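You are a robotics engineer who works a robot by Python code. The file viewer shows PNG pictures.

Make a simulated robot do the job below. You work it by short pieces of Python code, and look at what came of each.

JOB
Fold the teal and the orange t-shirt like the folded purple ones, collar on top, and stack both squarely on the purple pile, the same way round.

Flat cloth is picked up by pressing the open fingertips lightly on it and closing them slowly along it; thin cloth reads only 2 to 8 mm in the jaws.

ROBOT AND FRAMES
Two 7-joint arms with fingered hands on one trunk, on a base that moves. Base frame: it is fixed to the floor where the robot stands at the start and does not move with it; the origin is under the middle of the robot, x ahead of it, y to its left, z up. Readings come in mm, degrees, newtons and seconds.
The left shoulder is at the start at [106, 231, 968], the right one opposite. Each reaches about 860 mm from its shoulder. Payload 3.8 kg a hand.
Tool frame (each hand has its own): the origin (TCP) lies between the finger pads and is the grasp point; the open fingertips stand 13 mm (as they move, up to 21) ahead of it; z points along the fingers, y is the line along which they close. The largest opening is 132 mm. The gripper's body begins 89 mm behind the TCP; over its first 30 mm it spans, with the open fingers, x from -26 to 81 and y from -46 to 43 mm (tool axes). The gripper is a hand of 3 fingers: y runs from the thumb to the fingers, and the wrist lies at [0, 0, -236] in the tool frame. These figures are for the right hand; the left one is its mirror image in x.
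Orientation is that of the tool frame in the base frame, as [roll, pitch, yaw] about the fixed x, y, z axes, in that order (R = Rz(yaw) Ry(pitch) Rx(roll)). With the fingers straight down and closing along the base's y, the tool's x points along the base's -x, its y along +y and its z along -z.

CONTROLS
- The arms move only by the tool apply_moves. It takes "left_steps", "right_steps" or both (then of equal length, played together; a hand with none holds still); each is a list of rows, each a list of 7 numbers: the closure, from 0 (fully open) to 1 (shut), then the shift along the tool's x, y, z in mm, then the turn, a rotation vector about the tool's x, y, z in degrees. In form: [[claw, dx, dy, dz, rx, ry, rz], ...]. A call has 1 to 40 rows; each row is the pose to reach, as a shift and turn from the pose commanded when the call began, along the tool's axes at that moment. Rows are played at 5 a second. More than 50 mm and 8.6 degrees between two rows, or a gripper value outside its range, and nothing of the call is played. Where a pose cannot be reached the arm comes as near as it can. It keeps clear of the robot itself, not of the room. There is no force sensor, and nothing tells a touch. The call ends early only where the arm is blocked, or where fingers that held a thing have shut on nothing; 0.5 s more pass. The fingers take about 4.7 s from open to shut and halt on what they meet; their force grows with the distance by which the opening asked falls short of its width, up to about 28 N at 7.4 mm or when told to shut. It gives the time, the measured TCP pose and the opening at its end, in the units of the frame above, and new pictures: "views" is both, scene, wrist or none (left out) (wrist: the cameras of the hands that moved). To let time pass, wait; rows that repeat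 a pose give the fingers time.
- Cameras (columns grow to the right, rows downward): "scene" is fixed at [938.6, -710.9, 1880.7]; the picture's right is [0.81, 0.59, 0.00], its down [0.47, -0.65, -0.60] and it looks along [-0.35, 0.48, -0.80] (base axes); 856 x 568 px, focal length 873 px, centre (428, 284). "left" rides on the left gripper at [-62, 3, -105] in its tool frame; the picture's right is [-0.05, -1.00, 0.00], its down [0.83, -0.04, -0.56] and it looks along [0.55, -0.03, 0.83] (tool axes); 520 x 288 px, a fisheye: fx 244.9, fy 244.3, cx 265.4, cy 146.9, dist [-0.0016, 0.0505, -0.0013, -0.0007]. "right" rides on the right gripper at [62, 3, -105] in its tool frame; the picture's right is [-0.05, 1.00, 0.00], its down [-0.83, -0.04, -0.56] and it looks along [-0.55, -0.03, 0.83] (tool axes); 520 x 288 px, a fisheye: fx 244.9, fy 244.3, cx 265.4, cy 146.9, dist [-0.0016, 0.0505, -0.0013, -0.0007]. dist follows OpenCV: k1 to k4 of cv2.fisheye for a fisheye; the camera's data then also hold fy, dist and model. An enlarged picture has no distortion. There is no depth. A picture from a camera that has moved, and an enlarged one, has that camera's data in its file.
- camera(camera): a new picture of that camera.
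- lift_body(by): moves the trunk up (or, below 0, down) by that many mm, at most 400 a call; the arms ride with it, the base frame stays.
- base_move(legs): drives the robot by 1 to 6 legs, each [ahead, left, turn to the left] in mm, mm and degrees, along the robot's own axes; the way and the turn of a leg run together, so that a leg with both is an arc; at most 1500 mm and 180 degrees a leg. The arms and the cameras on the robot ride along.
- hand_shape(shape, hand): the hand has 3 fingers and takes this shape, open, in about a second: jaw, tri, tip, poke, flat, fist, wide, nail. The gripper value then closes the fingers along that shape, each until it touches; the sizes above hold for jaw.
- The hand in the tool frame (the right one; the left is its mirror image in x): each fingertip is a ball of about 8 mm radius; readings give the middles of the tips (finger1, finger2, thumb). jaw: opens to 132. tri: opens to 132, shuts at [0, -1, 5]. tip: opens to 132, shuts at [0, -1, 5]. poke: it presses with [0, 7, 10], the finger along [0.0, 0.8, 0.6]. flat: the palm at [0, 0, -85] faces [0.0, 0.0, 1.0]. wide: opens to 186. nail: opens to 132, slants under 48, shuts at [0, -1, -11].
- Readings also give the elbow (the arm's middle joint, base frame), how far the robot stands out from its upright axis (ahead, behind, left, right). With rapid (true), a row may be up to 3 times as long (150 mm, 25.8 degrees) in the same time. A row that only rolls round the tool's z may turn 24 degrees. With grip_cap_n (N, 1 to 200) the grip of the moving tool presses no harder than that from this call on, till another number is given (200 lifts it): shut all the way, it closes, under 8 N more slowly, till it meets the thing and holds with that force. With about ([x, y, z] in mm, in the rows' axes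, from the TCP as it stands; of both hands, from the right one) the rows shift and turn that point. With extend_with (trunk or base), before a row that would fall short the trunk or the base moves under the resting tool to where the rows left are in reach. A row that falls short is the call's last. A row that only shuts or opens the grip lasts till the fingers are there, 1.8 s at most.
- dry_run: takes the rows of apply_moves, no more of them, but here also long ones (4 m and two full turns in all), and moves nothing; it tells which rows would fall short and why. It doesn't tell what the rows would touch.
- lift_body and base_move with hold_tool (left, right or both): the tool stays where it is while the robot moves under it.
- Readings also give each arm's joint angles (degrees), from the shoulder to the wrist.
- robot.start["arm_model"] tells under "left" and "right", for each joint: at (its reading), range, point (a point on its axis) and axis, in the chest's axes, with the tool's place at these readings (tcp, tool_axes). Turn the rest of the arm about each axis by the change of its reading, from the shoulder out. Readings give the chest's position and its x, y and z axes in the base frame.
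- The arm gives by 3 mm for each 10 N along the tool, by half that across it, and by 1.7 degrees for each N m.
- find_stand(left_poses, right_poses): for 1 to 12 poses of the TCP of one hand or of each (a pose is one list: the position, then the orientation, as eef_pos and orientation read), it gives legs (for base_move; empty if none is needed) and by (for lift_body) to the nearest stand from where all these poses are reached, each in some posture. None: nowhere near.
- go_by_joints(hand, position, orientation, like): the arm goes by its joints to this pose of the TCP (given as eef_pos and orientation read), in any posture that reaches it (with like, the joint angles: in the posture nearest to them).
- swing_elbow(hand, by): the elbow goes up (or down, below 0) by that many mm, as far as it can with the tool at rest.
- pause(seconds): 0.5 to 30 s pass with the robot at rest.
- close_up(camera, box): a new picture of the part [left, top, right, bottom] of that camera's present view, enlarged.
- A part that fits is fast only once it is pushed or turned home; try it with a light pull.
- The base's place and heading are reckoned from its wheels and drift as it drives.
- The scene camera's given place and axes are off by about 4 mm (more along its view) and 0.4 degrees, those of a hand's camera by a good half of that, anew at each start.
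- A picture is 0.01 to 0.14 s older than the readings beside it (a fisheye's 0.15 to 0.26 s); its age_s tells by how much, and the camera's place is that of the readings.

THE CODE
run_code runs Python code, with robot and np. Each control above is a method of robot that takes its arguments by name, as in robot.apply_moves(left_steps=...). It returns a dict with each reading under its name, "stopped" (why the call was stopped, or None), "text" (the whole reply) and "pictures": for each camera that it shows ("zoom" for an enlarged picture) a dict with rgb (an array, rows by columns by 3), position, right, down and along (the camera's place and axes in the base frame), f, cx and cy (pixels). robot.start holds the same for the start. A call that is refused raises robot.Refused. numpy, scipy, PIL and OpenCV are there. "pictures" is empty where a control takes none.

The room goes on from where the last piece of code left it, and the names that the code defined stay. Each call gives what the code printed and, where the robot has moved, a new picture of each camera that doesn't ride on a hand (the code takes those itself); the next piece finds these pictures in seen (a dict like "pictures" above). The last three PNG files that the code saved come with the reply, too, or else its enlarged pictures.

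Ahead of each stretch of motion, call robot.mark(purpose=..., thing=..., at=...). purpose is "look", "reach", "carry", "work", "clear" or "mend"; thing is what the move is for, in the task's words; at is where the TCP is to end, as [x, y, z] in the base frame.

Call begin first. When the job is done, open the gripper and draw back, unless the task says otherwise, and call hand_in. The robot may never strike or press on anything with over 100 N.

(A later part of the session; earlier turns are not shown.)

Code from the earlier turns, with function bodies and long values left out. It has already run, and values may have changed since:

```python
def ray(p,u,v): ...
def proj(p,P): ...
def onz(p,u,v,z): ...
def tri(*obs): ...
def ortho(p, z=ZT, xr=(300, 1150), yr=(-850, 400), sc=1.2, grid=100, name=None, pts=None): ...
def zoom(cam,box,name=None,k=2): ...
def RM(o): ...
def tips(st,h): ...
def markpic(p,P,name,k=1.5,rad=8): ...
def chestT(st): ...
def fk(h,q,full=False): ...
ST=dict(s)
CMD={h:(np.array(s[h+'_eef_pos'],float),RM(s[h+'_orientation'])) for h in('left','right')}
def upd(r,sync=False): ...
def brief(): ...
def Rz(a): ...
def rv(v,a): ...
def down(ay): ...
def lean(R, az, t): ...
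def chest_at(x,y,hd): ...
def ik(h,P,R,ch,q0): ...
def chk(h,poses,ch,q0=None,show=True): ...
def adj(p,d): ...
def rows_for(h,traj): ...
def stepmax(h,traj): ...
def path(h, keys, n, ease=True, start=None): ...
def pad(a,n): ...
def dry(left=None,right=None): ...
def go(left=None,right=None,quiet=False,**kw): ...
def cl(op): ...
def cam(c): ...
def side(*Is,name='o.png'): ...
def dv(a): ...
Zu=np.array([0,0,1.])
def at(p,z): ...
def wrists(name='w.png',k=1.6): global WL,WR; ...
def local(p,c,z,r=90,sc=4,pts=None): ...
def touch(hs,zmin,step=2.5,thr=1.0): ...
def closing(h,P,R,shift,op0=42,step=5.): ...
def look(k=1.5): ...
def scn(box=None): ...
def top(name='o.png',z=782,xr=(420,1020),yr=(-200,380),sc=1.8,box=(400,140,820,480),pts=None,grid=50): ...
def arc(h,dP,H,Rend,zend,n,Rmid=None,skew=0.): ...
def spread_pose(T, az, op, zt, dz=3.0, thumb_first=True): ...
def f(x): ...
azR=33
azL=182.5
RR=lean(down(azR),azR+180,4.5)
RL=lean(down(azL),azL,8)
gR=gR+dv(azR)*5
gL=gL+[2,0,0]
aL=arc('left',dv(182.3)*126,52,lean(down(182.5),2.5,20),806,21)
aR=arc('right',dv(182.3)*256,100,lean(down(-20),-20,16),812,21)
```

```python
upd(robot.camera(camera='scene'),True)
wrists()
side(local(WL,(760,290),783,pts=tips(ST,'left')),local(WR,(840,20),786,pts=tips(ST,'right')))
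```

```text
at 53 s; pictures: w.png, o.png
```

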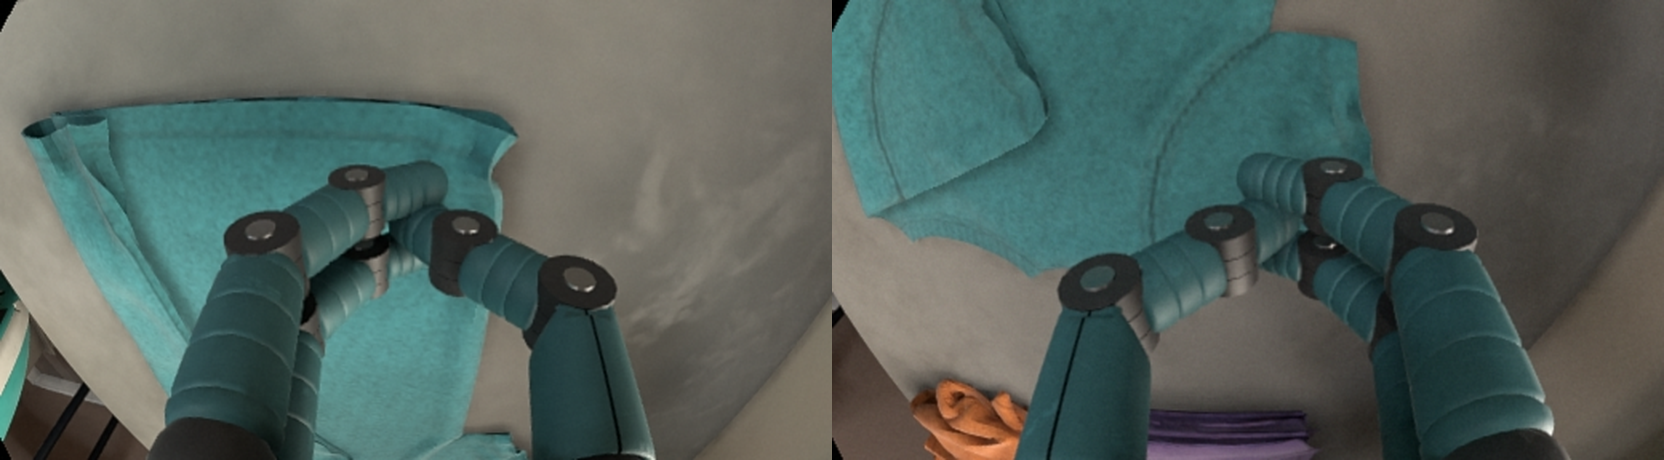

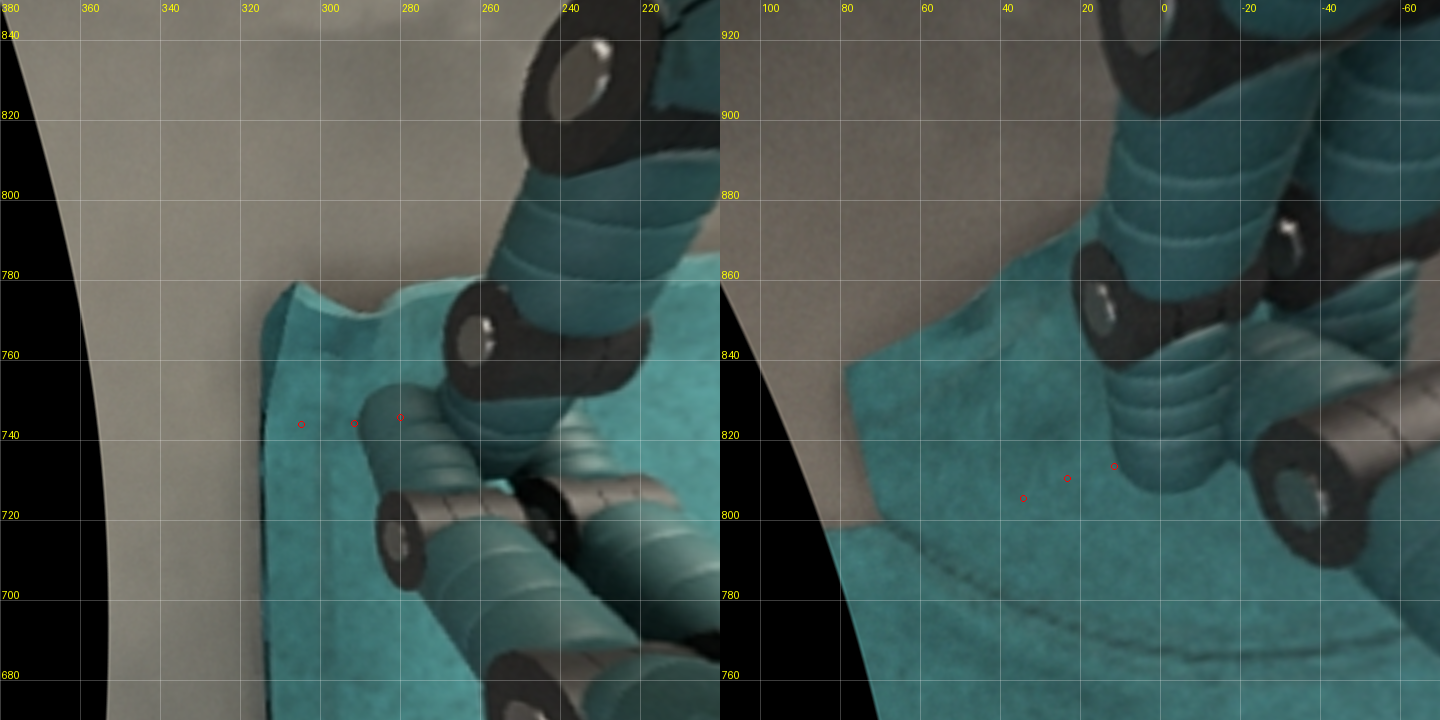

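```python
def closing(h,P,R,shift,op0=42,step=5.,sink=2.5):
    ops=list(np.arange(op0-step,11.9,-step))+[0,0,0,0]
    out=[];cur=op0
    for o in ops:
        cur=max(o,cur-5.6)
        out.append((np.array(P,float)+np.array(shift)*(op0-cur)/op0-Zu*sink*max(0,1-cur/14),R,cl(o)))
    return out
gL=np.array([760.5,284,0]);gR=np.array([850,24,0.])
RR=lean(down(azR),azR+180,3);RL=lean(down(azL),azL,6)
tL=path('left',[(0.75,at(gL,812),RL,cl(36)),(1,at(gL,792),RL,cl(36))],10,ease=False)
tR=path('right',[(0.75,at(gR,818),RR,cl(36)),(1,at(gR,795.7),RR,cl(36))],10,ease=False)
robot.mark(purpose='mend',thing='teal t-shirt (pinch the far sleeve and hem corner anew)',at=list(at(gR,797)))
go(tL,tR);wrists('w0.png')
go(closing('left',at(gL,792),RL,dv(182.5)*17,36),closing('right',at(gR,795.7),RR,dv(azR+180)*19,36))
look();p=top(xr=(400,980))
```

```text
left [760.4, 283.6, 794.7] err [-0.1 -0.4  2.7] ori [174.4, -0.3, -87.3] open 36.7 q [125.1, 40.4, -106.0, 68.5, -63.6, 73.3, 42.1] tips [[-11.5, 25.8, 4.5], [12.9, 26.4, 5.0], [-0.1, -27.5, 3.8]]
right [849.7, 24.2, 799.1] err [-0.3  0.2  3.4] ori [-177.3, 0.3, 123.0] open 35.4 q [118.1, 47.1, -96.8, 59.8, 106.8, -78.8, 10.4] tips [[11.3, 25.0, 5.3], [-11.8, 24.5, 4.6], [-0.4, -26.3, 3.7]]
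t 56.0 stopped None base [189.3, 119.5, 7.8] chest [230.0, 123.2, 1063.2] [0.8762, 0.1213, -0.4664]
left [743.7, 283.0, 790.9] err [ 0.2 -0.3  1.4] ori [174.1, 0.0, -87.4] open 10.4 q [125.7, 42.3, -106.6, 74.1, -64.6, 71.9, 45.3] tips [[-11.8, 6.0, 2.3], [11.8, 6.8, 3.4], [0.6, -4.0, -1.8]]
right [834.5, 14.3, 796.1] err [0.4 0.6 2.9] ori [-177.1, 0.2, 123.0] open 9.0 q [118.9, 50.7, -98.9, 66.6, 107.3, -76.8, 13.1] tips [[12.3, 8.2, 3.1], [-11.9, 6.6, 3.6], [0.6, -3.9, -1.4]]
t 57.8 stopped None base [189.3, 119.5, 7.8] chest [230.5, 123.4, 1063.0] [0.8759, 0.1212, -0.467]
at 58 s; pictures: scene, w0.png, w.png, o.png
```

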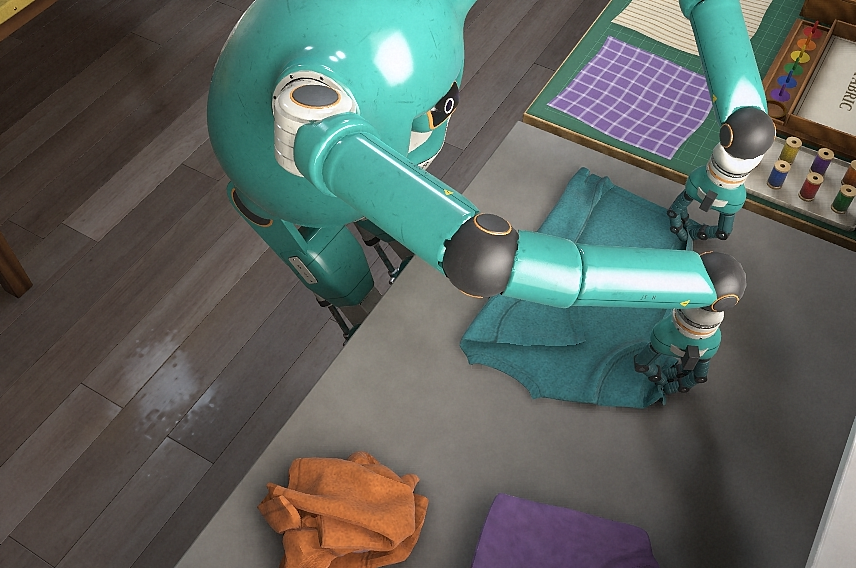

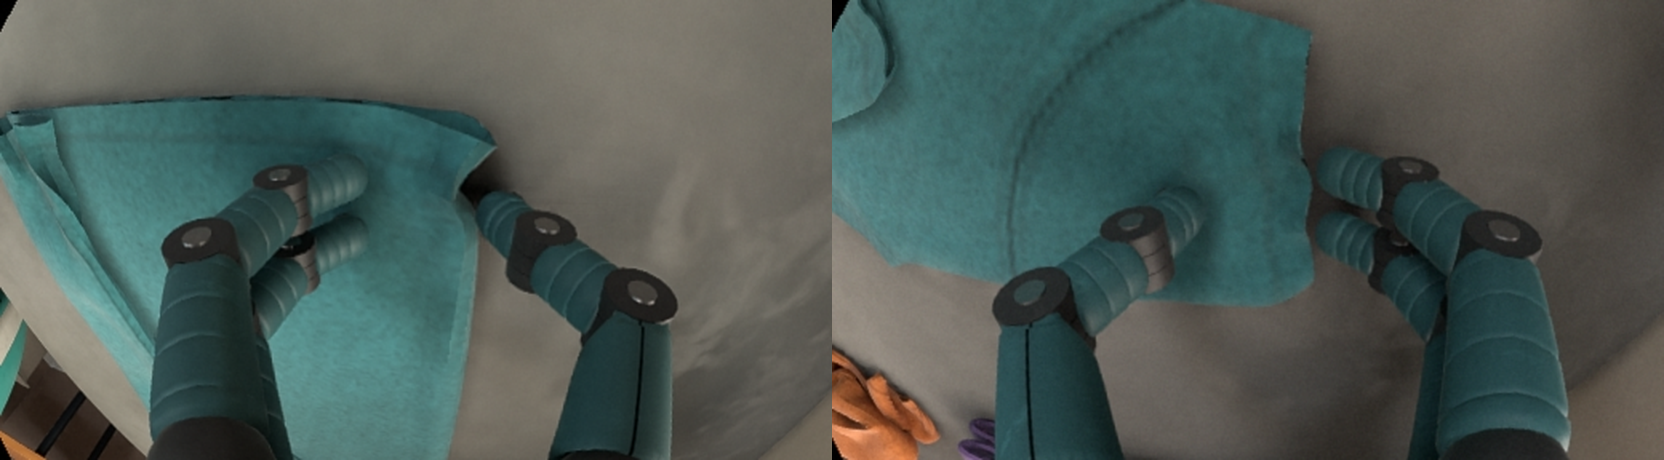

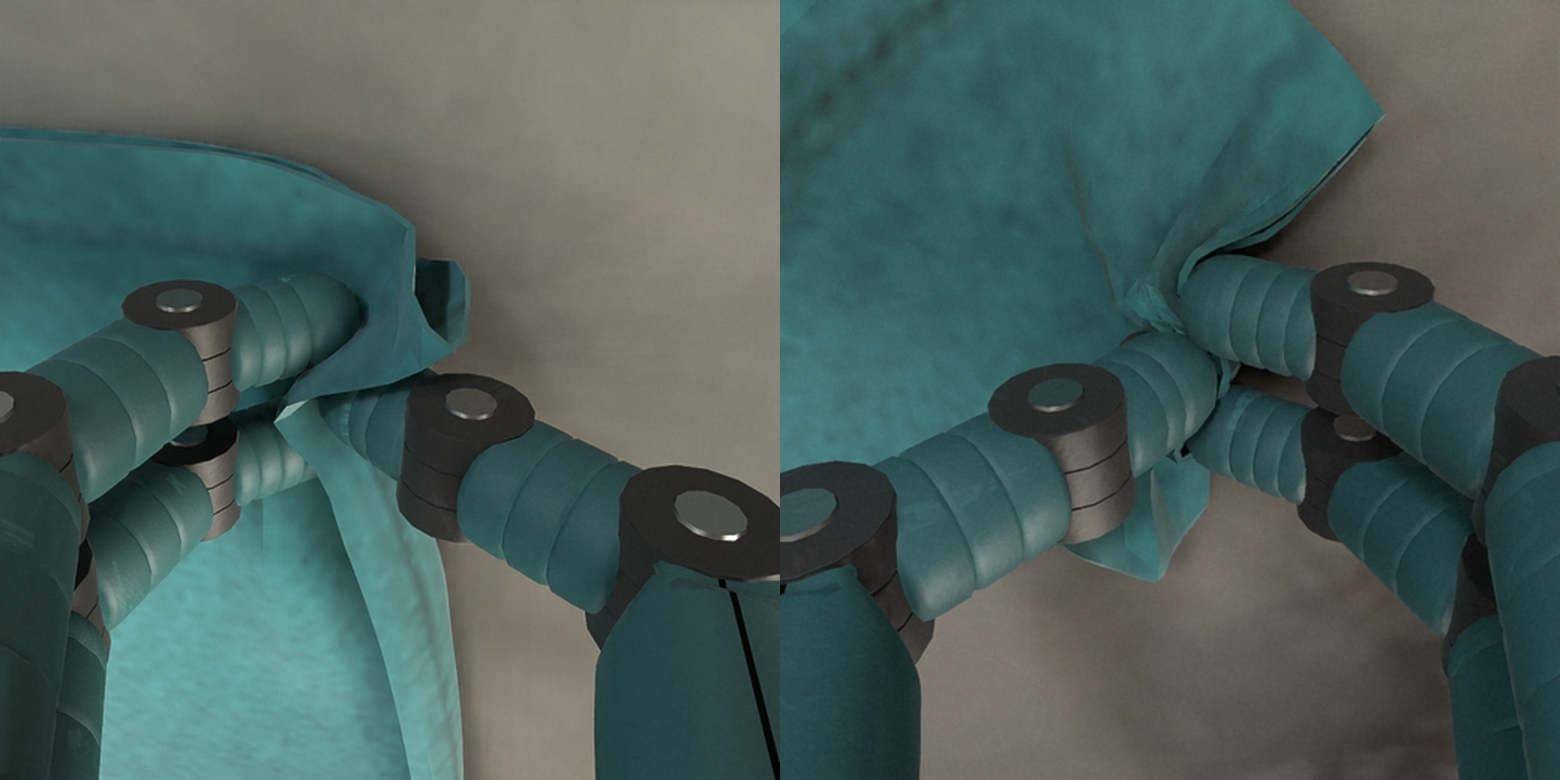

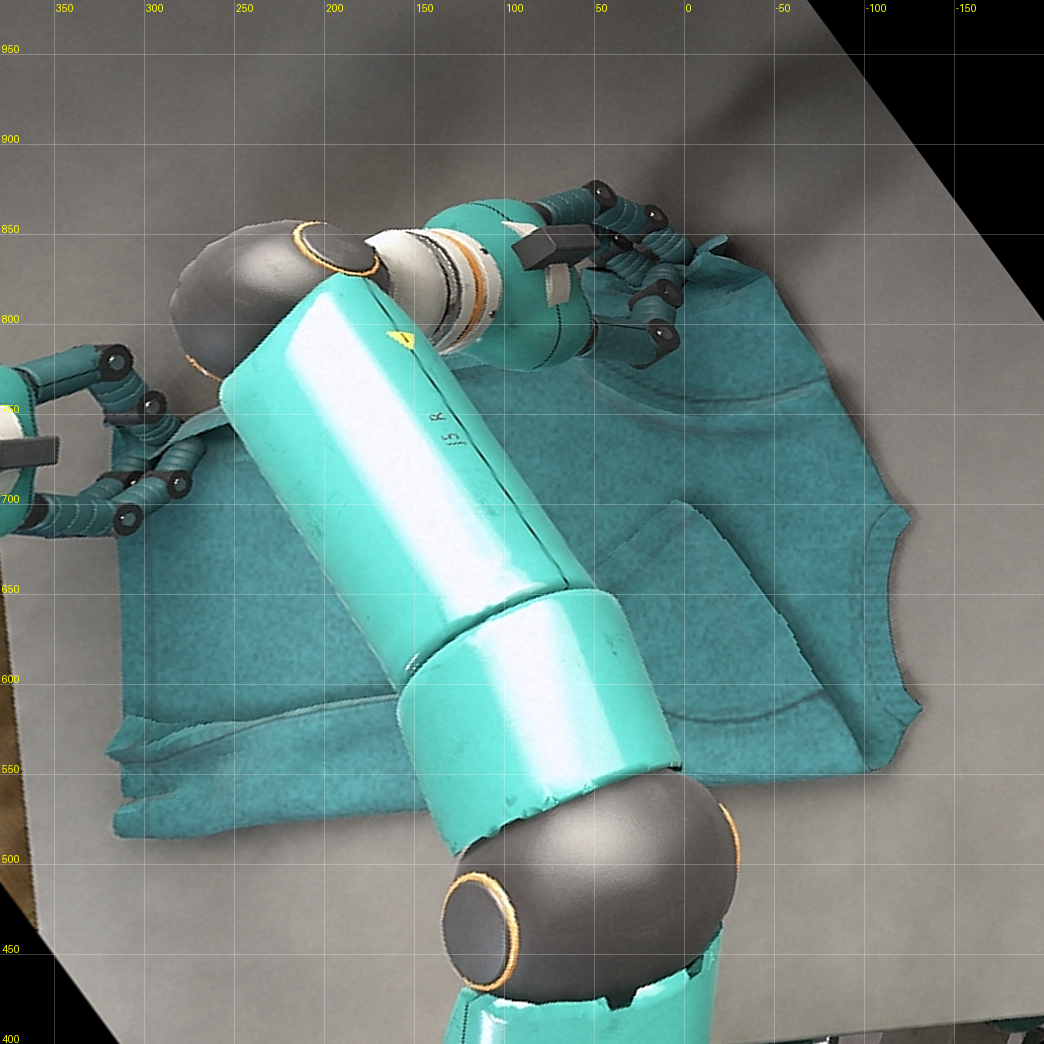

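```python
aL=arc('left',dv(183.3)*88,48,lean(down(183),3,24),806,19)
aR=arc('right',dv(183.3)*220,92,lean(down(-20),-20,16),812,19)
dry(aL,aR)
robot.mark(purpose='work',thing='teal t-shirt (fold the far side in)',at=list(aR[-1][0]))
go(aL,aR)
look(1.4);zoom('scene',[430,150,730,420],'z1.png',1.6);p=top(xr=(400,900))
```

```text
L (np.float64(8.9), np.float64(1.9))
R (np.float64(20.0), np.float64(3.5))
every row is in reach
left fingertips at the last pose, as now bent (base frame): [[650.0, 290.0, 802.0], [651.0, 266.0, 800.0], [659.0, 278.0, 809.0]]
right fingertips at the last pose, as now bent (base frame): [[626.0, 9.0, 812.0], [617.0, -13.0, 811.0], [610.0, 2.0, 812.0]]
left [655.7, 278.2, 806.0] err [0. 0. 0.] ori [-156.0, -0.3, -87.0] open 6.7 q [137.5, 55.6, -117.0, 126.8, -114.6, 56.3, 103.9] tips [[-12.6, 6.7, 2.3], [12.2, 7.0, 3.7], [0.3, -2.5, -0.1]]
right [614.0, 1.3, 812.6] err [-0.4  0.3  0.6] ori [164.2, -0.1, 70.0] open 3.4 q [131.4, 67.7, -108.1, 138.4, 76.0, -72.5, 127.8] tips [[12.2, 6.9, 3.9], [-11.6, 7.2, 3.7], [0.0, -3.0, 0.0]]
t 62.2 stopped None base [189.3, 119.5, 7.8] chest [231.0, 123.4, 1062.3] [0.8754, 0.1212, -0.468]
at 66 s; pictures: scene, w.png, z1.png, o.png
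```

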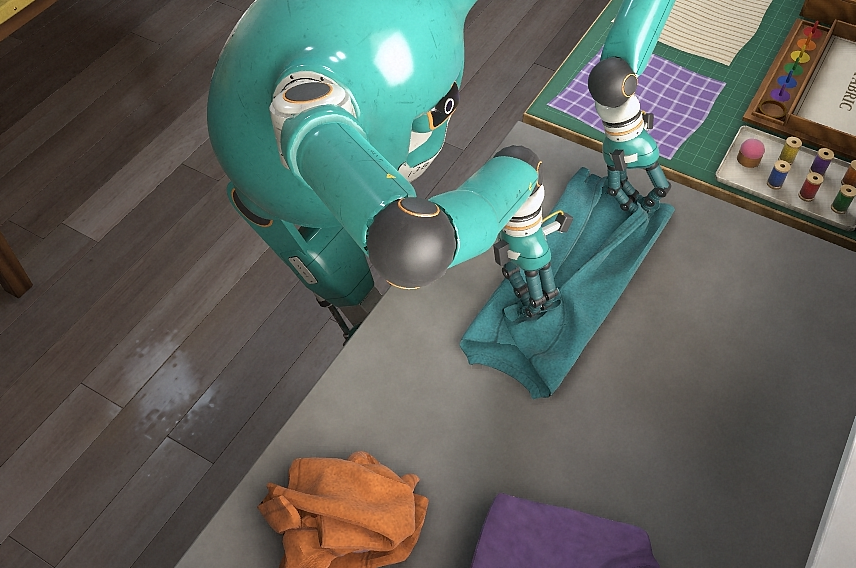

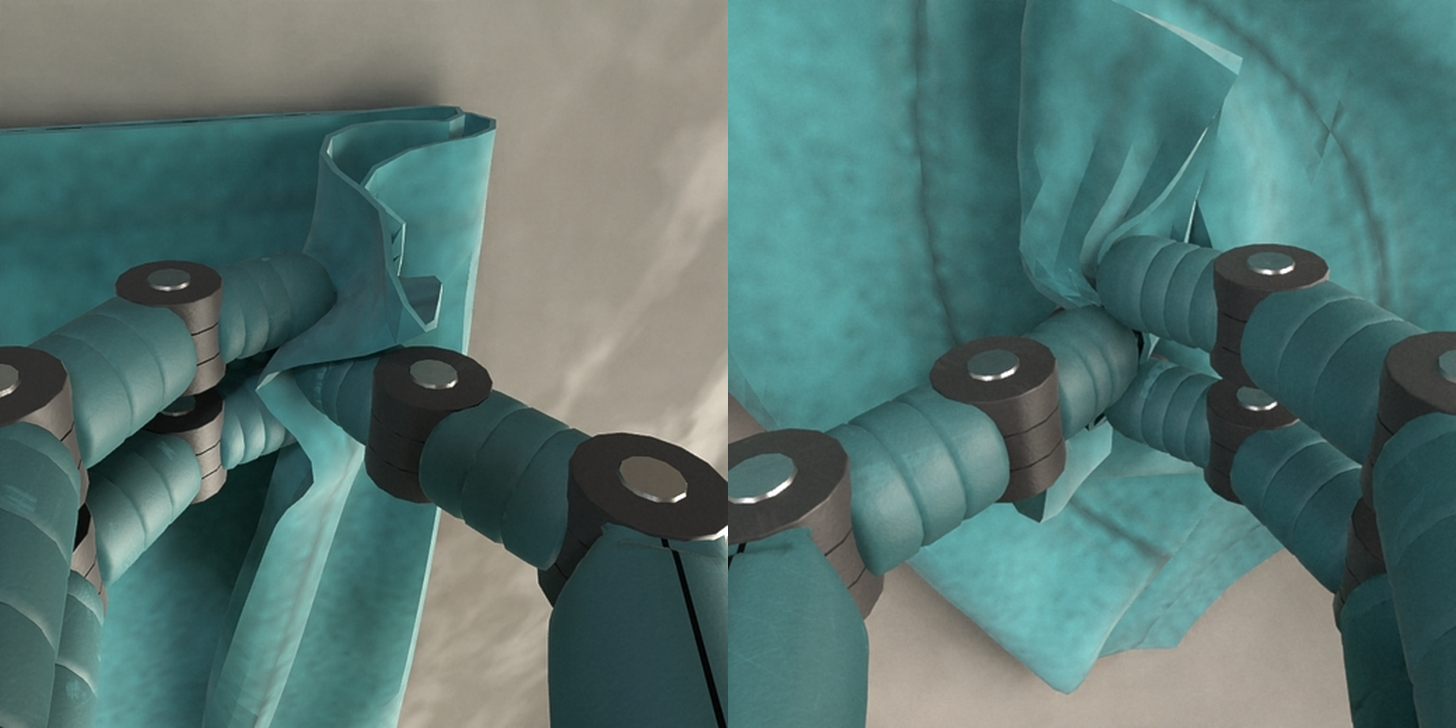

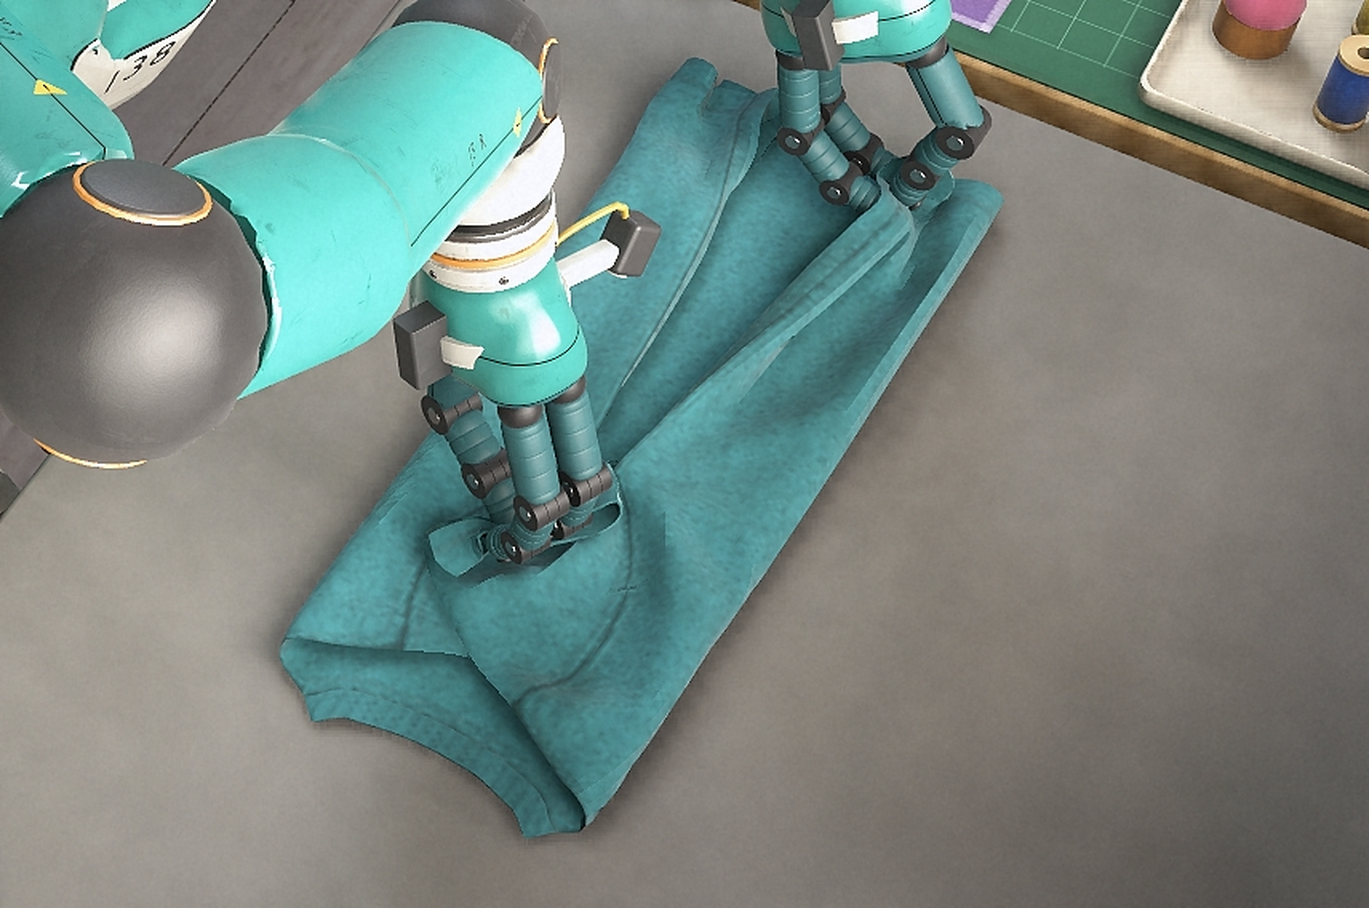

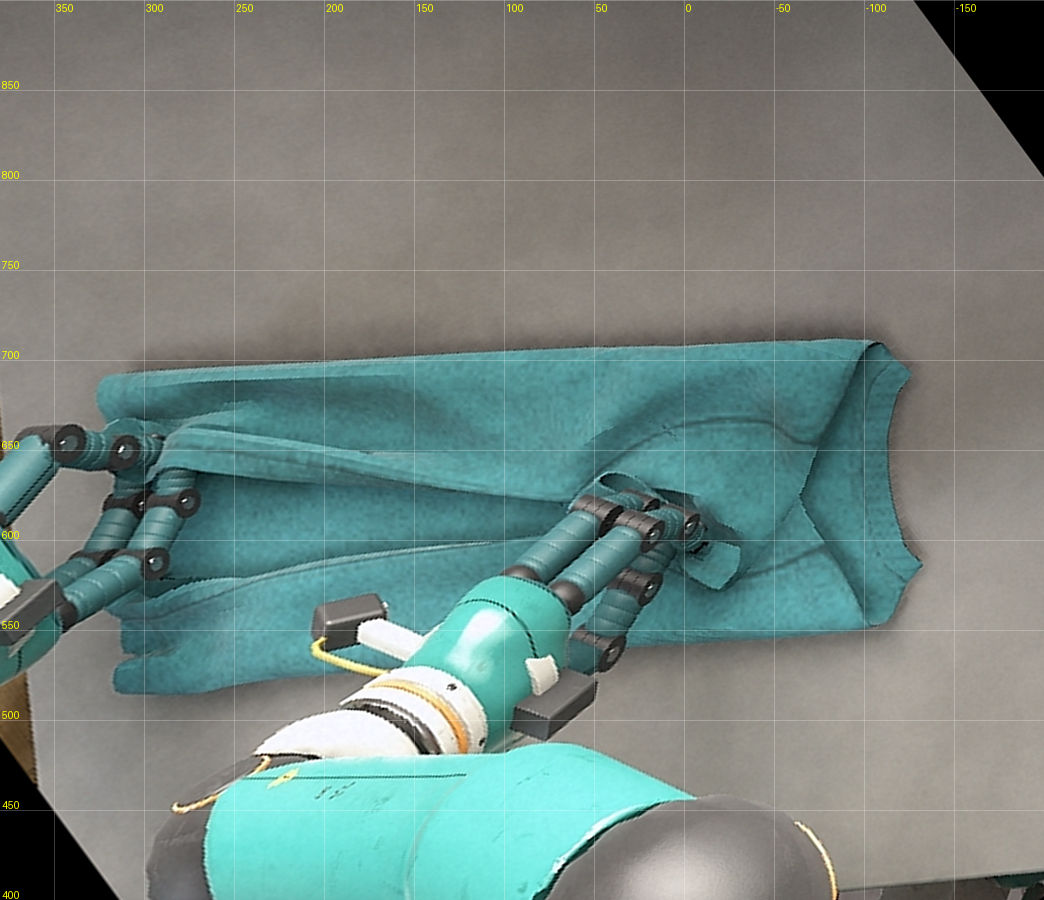

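```python
PL,PR=CMD['left'][0].copy(),CMD['right'][0].copy();RLe,RRe=CMD['left'][1],CMD['right'][1];d=dv(3.3)
tR=path('right',[(0.25,at(PR+d*60,872),down(-8),1),(0.5,at(PR+d*150,876),down(8),1),(0.75,at(PR+d*78,868),down(-8),1),(1,at(PR+d*24,813),RRe,1)],22,ease=False)
tL=path('left',[(0.25,at(PL+d*20,832),lean(down(183),3,14),1),(0.5,at(PL+d*58,834),lean(down(183),3,4),1),(0.75,at(PL+d*28,830),lean(down(183),3,14),1),(1,at(PL+d*6,806),RLe,1)],22,ease=False)
print(stepmax('right',tR),stepmax('left',tL))
robot.mark(purpose='mend',thing='teal t-shirt (set the far fold wider)',at=list(tR[-1][0]))
go(tL,tR)
look(1.4);zoom('scene',[430,150,730,420],'z1.png',1.6);p=top(xr=(400,900))
```

```text
(np.float64(21.8), np.float64(3.6)) (np.float64(9.3), np.float64(1.8))
left [661.4, 278.7, 805.8] err [-0.3  0.2 -0.2] ori [-156.1, 0.2, -87.2] open 6.7 q [139.1, 54.4, -119.1, 125.4, -113.6, 54.6, 103.3] tips [[-12.6, 6.7, 2.3], [12.2, 7.0, 3.7], [0.3, -2.5, -0.1]]
right [638.2, 2.7, 813.2] err [-0.2  0.3  0.2] ori [163.9, -0.2, 70.1] open 3.4 q [131.8, 67.6, -109.0, 134.0, 76.7, -71.0, 123.6] tips [[12.2, 6.9, 3.9], [-11.6, 7.2, 3.7], [0.0, -3.0, 0.0]]
t 70.8 stopped None base [189.3, 119.4, 7.8] chest [231.0, 123.2, 1062.6] [0.8756, 0.1213, -0.4676]
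at 71 s; pictures: scene, w.png, z1.png, o.png
```

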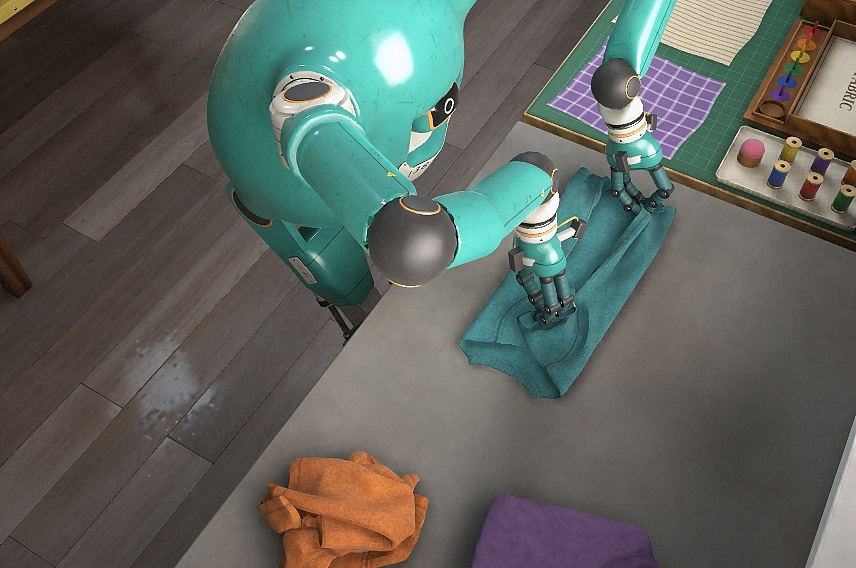

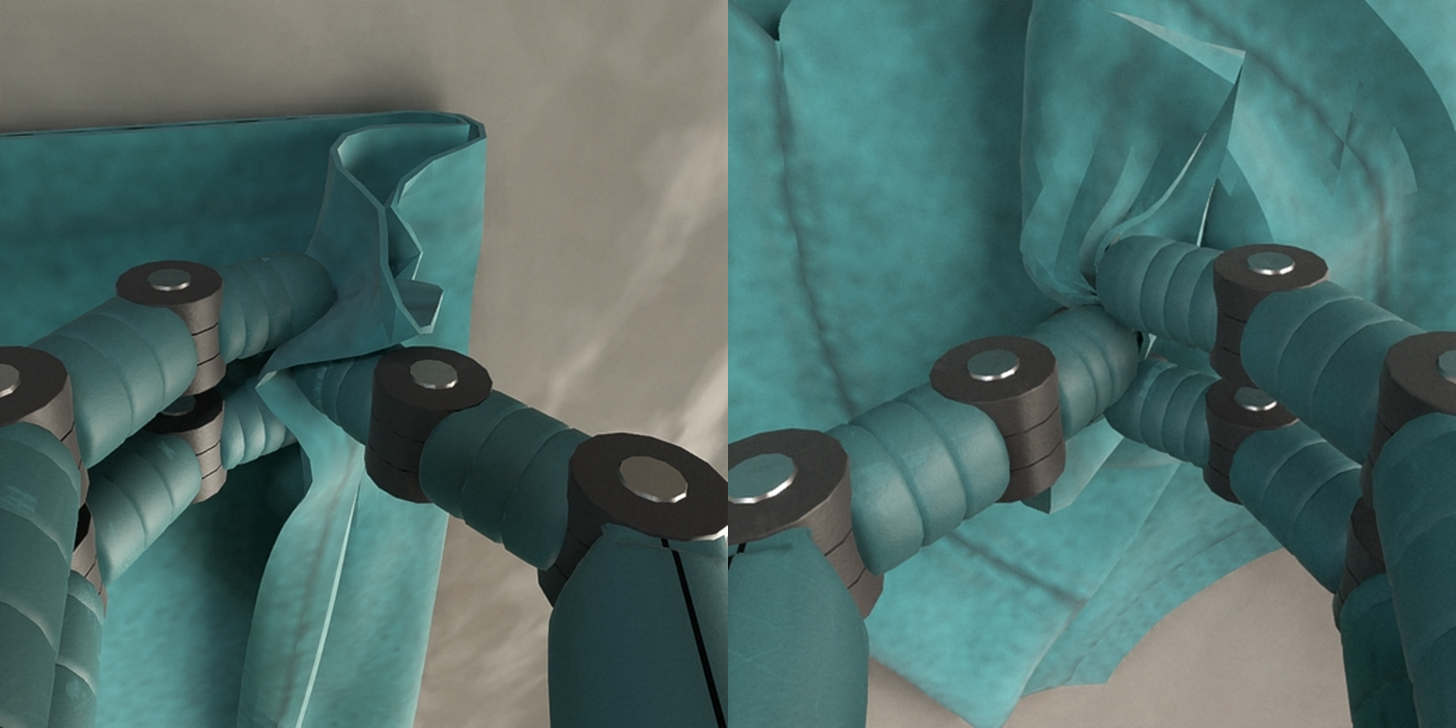

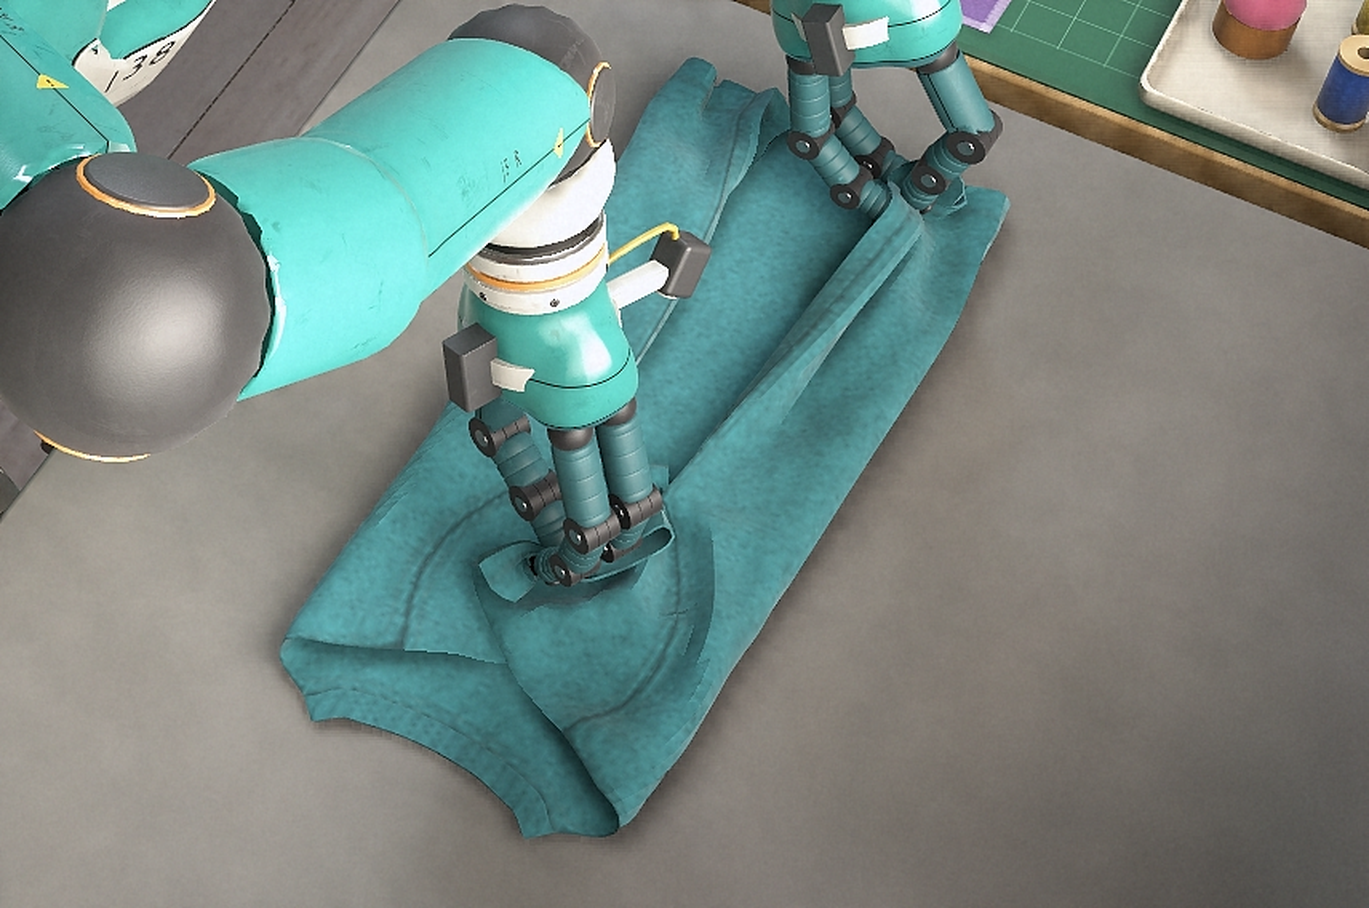

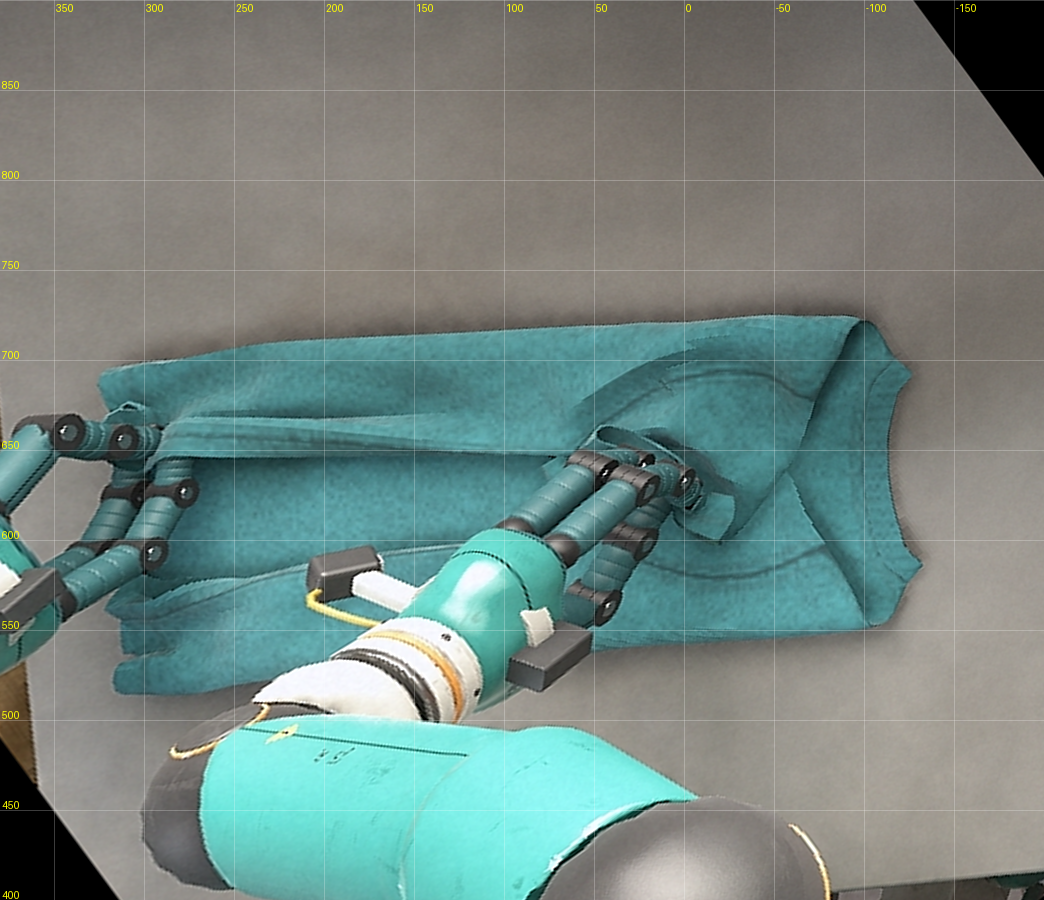

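```python
PL,PR=CMD['left'][0].copy(),CMD['right'][0].copy();dl=dv(183);dr=dv(160)
tL=path('left',[(0.35,at(PL+dl*15,804),lean(down(183),3,8),cl(24)),(0.72,at(PL+dl*55,803.5),lean(down(183),3,0),cl(24)),(1,at(PL+dl*55,850),down(183),cl(24))],15,ease=False)
tR=path('right',[(0.35,at(PR+dr*15,813),lean(down(-20),-20,6),cl(24)),(0.72,at(PR+dr*52,813.5),lean(down(-20),-20,0),cl(24)),(1,at(PR+dr*45,858),down(-20),cl(24))],15,ease=False)
robot.mark(purpose='clear',thing='teal t-shirt (far flap)',at=list(tR[-1][0]))
go(tL,tR)
wrists();zoom('scene',[430,150,730,420],'z1.png',1.6);p=top(xr=(400,900))
```

```text
left [606.7, 275.7, 849.9] err [-0.   0.  -0.1] ori [-179.8, 0.0, -87.2] open 22.8 q [142.4, 58.0, -112.8, 117.7, -72.1, 61.6, 73.0] tips [[-11.9, 19.6, 5.2], [11.4, 20.5, 5.9], [0.1, -20.9, 4.6]]
right [595.8, 17.9, 858.7] err [-0.3  0.1  0.7] ori [179.9, -0.3, 70.1] open 23.2 q [135.0, 72.8, -102.7, 131.2, 101.4, -69.8, 109.4] tips [[11.9, 19.9, 5.3], [-12.3, 19.3, 4.4], [0.4, -20.9, 3.5]]
t 74.3 stopped None base [189.3, 119.5, 7.8] chest [230.8, 123.0, 1063.2] [0.876, 0.1213, -0.4668]
at 74 s; pictures: scene, w.png, z1.png, o.png
```

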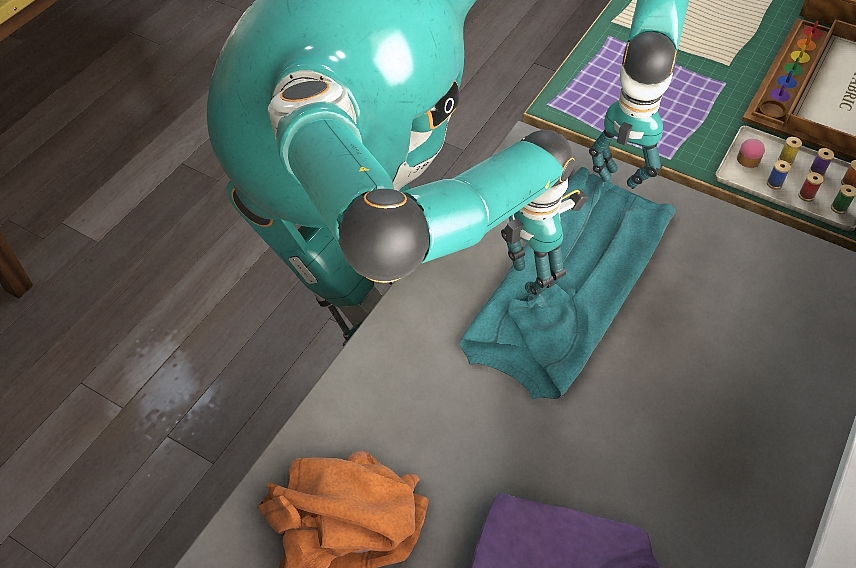

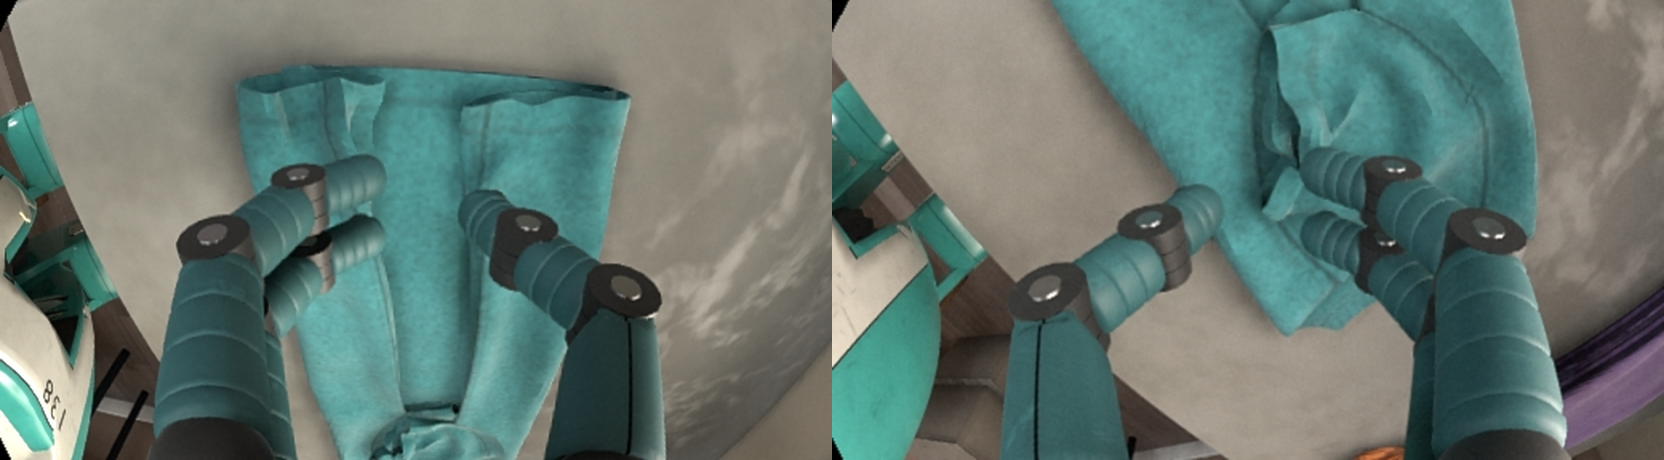

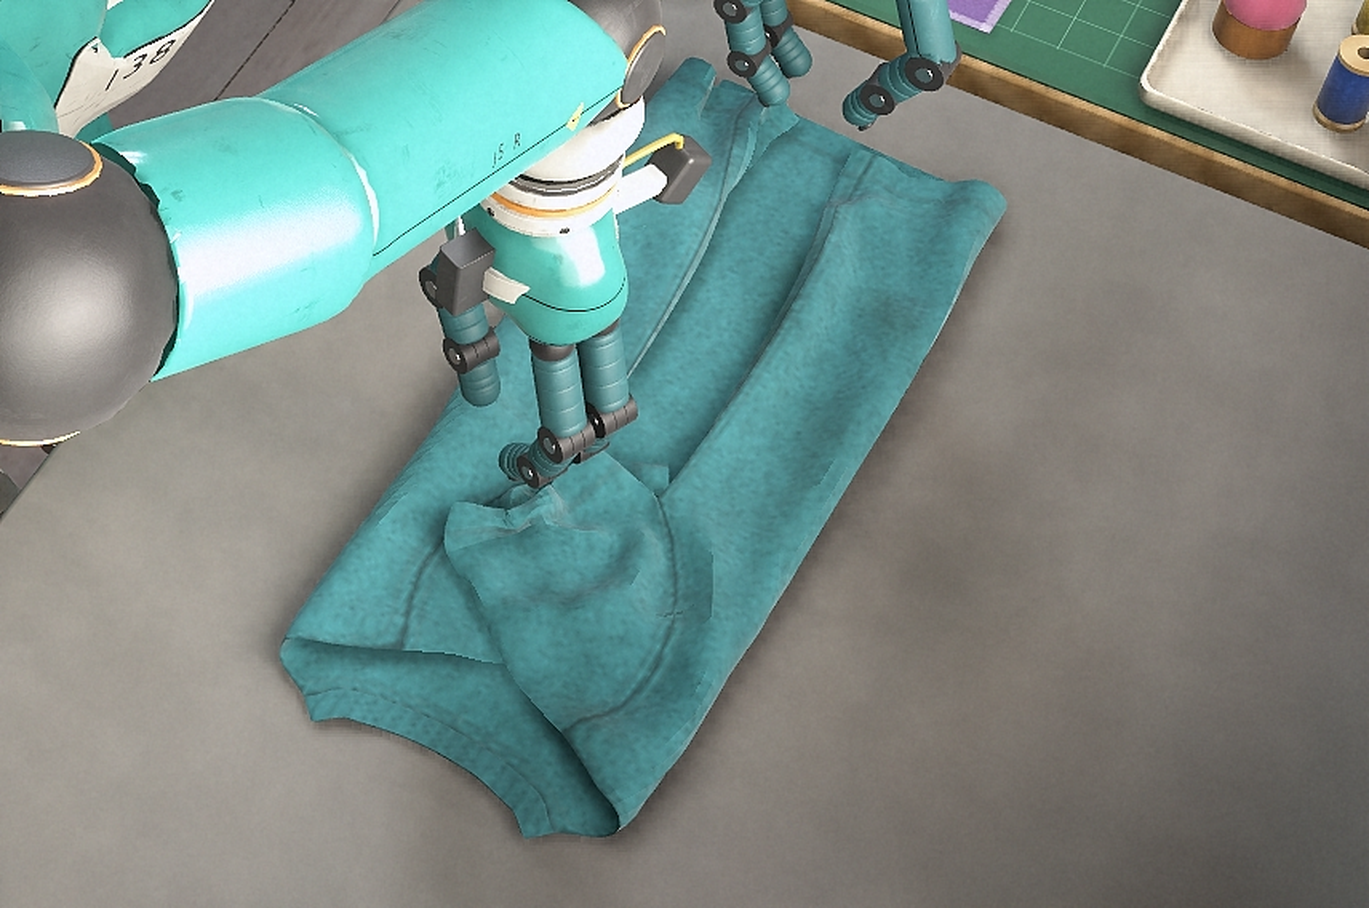

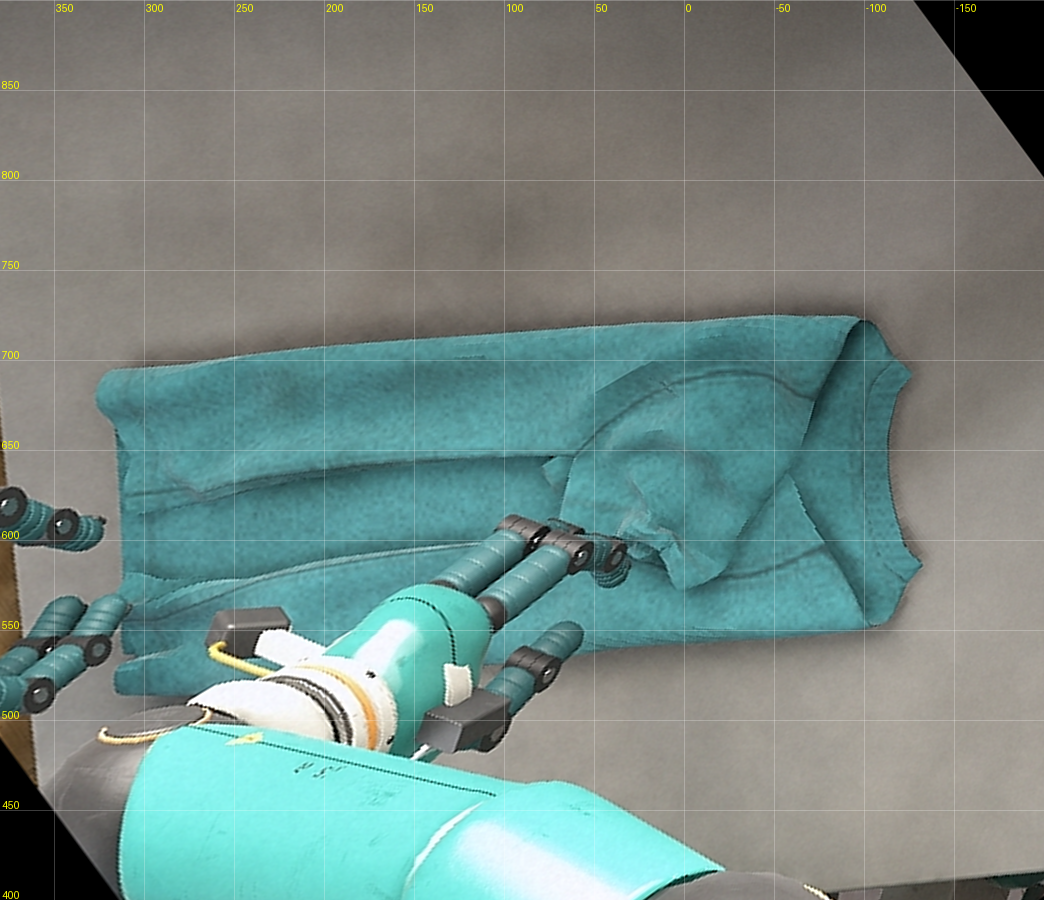

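```python
ch=chestT(ST)
AX=94.
gL=np.array([545,297,0.]);gR=np.array([676,304,0.])
RL=lean(lean(down(AX+176),AX+176,8),AX-90,10)   # thumb outside and low, wrist a little toward the robot
RR=lean(down(AX),AX+180,7)
RLe=lean(lean(down(AX+176),AX,20),AX-90,12);RRe=lean(down(AX),AX,18)
chk('left',[(at(gL,850),down(230)),(at(gL,795),RL),((558,100,920),lean(down(270),4,12)),((570,-75,820),RLe),((573,-130,820),lean(down(270),4,12))],ch)
chk('right',[((630,150,870),down(40)),(at(gR,798),RR),((690,100,920),down(94)),((702,-68,820),RRe)],ch)
tL=path('left',[(0.75,at(gL+[8,-3,0],845),RL,cl(40)),(1,at(gL,820),RL,cl(40))],19)
tR=path('right',[(0.4,np.array([660,140,875.]),down(40),cl(32)),(0.8,at(gR+[3,-12,0],850),RR,cl(40)),(1,at(gR,822),RR,cl(40))],19,ease=False)
dry(tL,tR)
side(local(WL,(610,290),790,120,3.5))
```

```text
left [545. 297. 850.] e 0.0 [ 138.   67. -107.  132.  -79.   66.  129.] elb [ 465.  560. 1203.]
left [545. 297. 795.] e 0.0 [  85.   68.  -58.  140. -107.   85.  172.] elb [ 437.  618. 1013.]
left [558 100 920] e 69.3 [ 105.   22.  -49.  107. -105.  115.  172.] elb [ 563.  381. 1012.]
left [570 -75 820] e 5.3 [ 118.  -23.  -61.   47. -123.  114.  172.] elb [ 474.  137. 1021.]
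left [ 573 -130  820] e 0.0 [ 108.  -22.  -52.   59. -137.  106.  172.] elb [477. 154. 982.]
right [630 150 870] e 0.0 [130.  49. -91. 109. 104. -77.  53.] elb [ 617. -143. 1166.]
right [676. 304. 798.] e 0.0 [125.  12. -91.  59. 100. -85. -14.] elb [ 595.   49. 1087.]
right [690 100 920] e 0.0 [128.  57. -83. 101. 106. -87. -14.] elb [ 608. -187. 1164.]
right [702 -68 820] e 0.0 [104.  89. -83. 111. 109. -62. -46.] elb [ 509. -353. 1117.]
L (np.float64(5.8), np.float64(7.5))
R (np.float64(25.4), np.float64(7.9))
every row is in reach
left fingertips at the last pose, as now bent (base frame): [[534.0, 276.0, 816.0], [557.0, 276.0, 820.0], [546.0, 317.0, 814.0]]
right fingertips at the last pose, as now bent (base frame): [[662.0, 322.0, 815.0], [686.0, 324.0, 815.0], [677.0, 283.0, 821.0]]
at 74 s; pictures: scene, o.png
```

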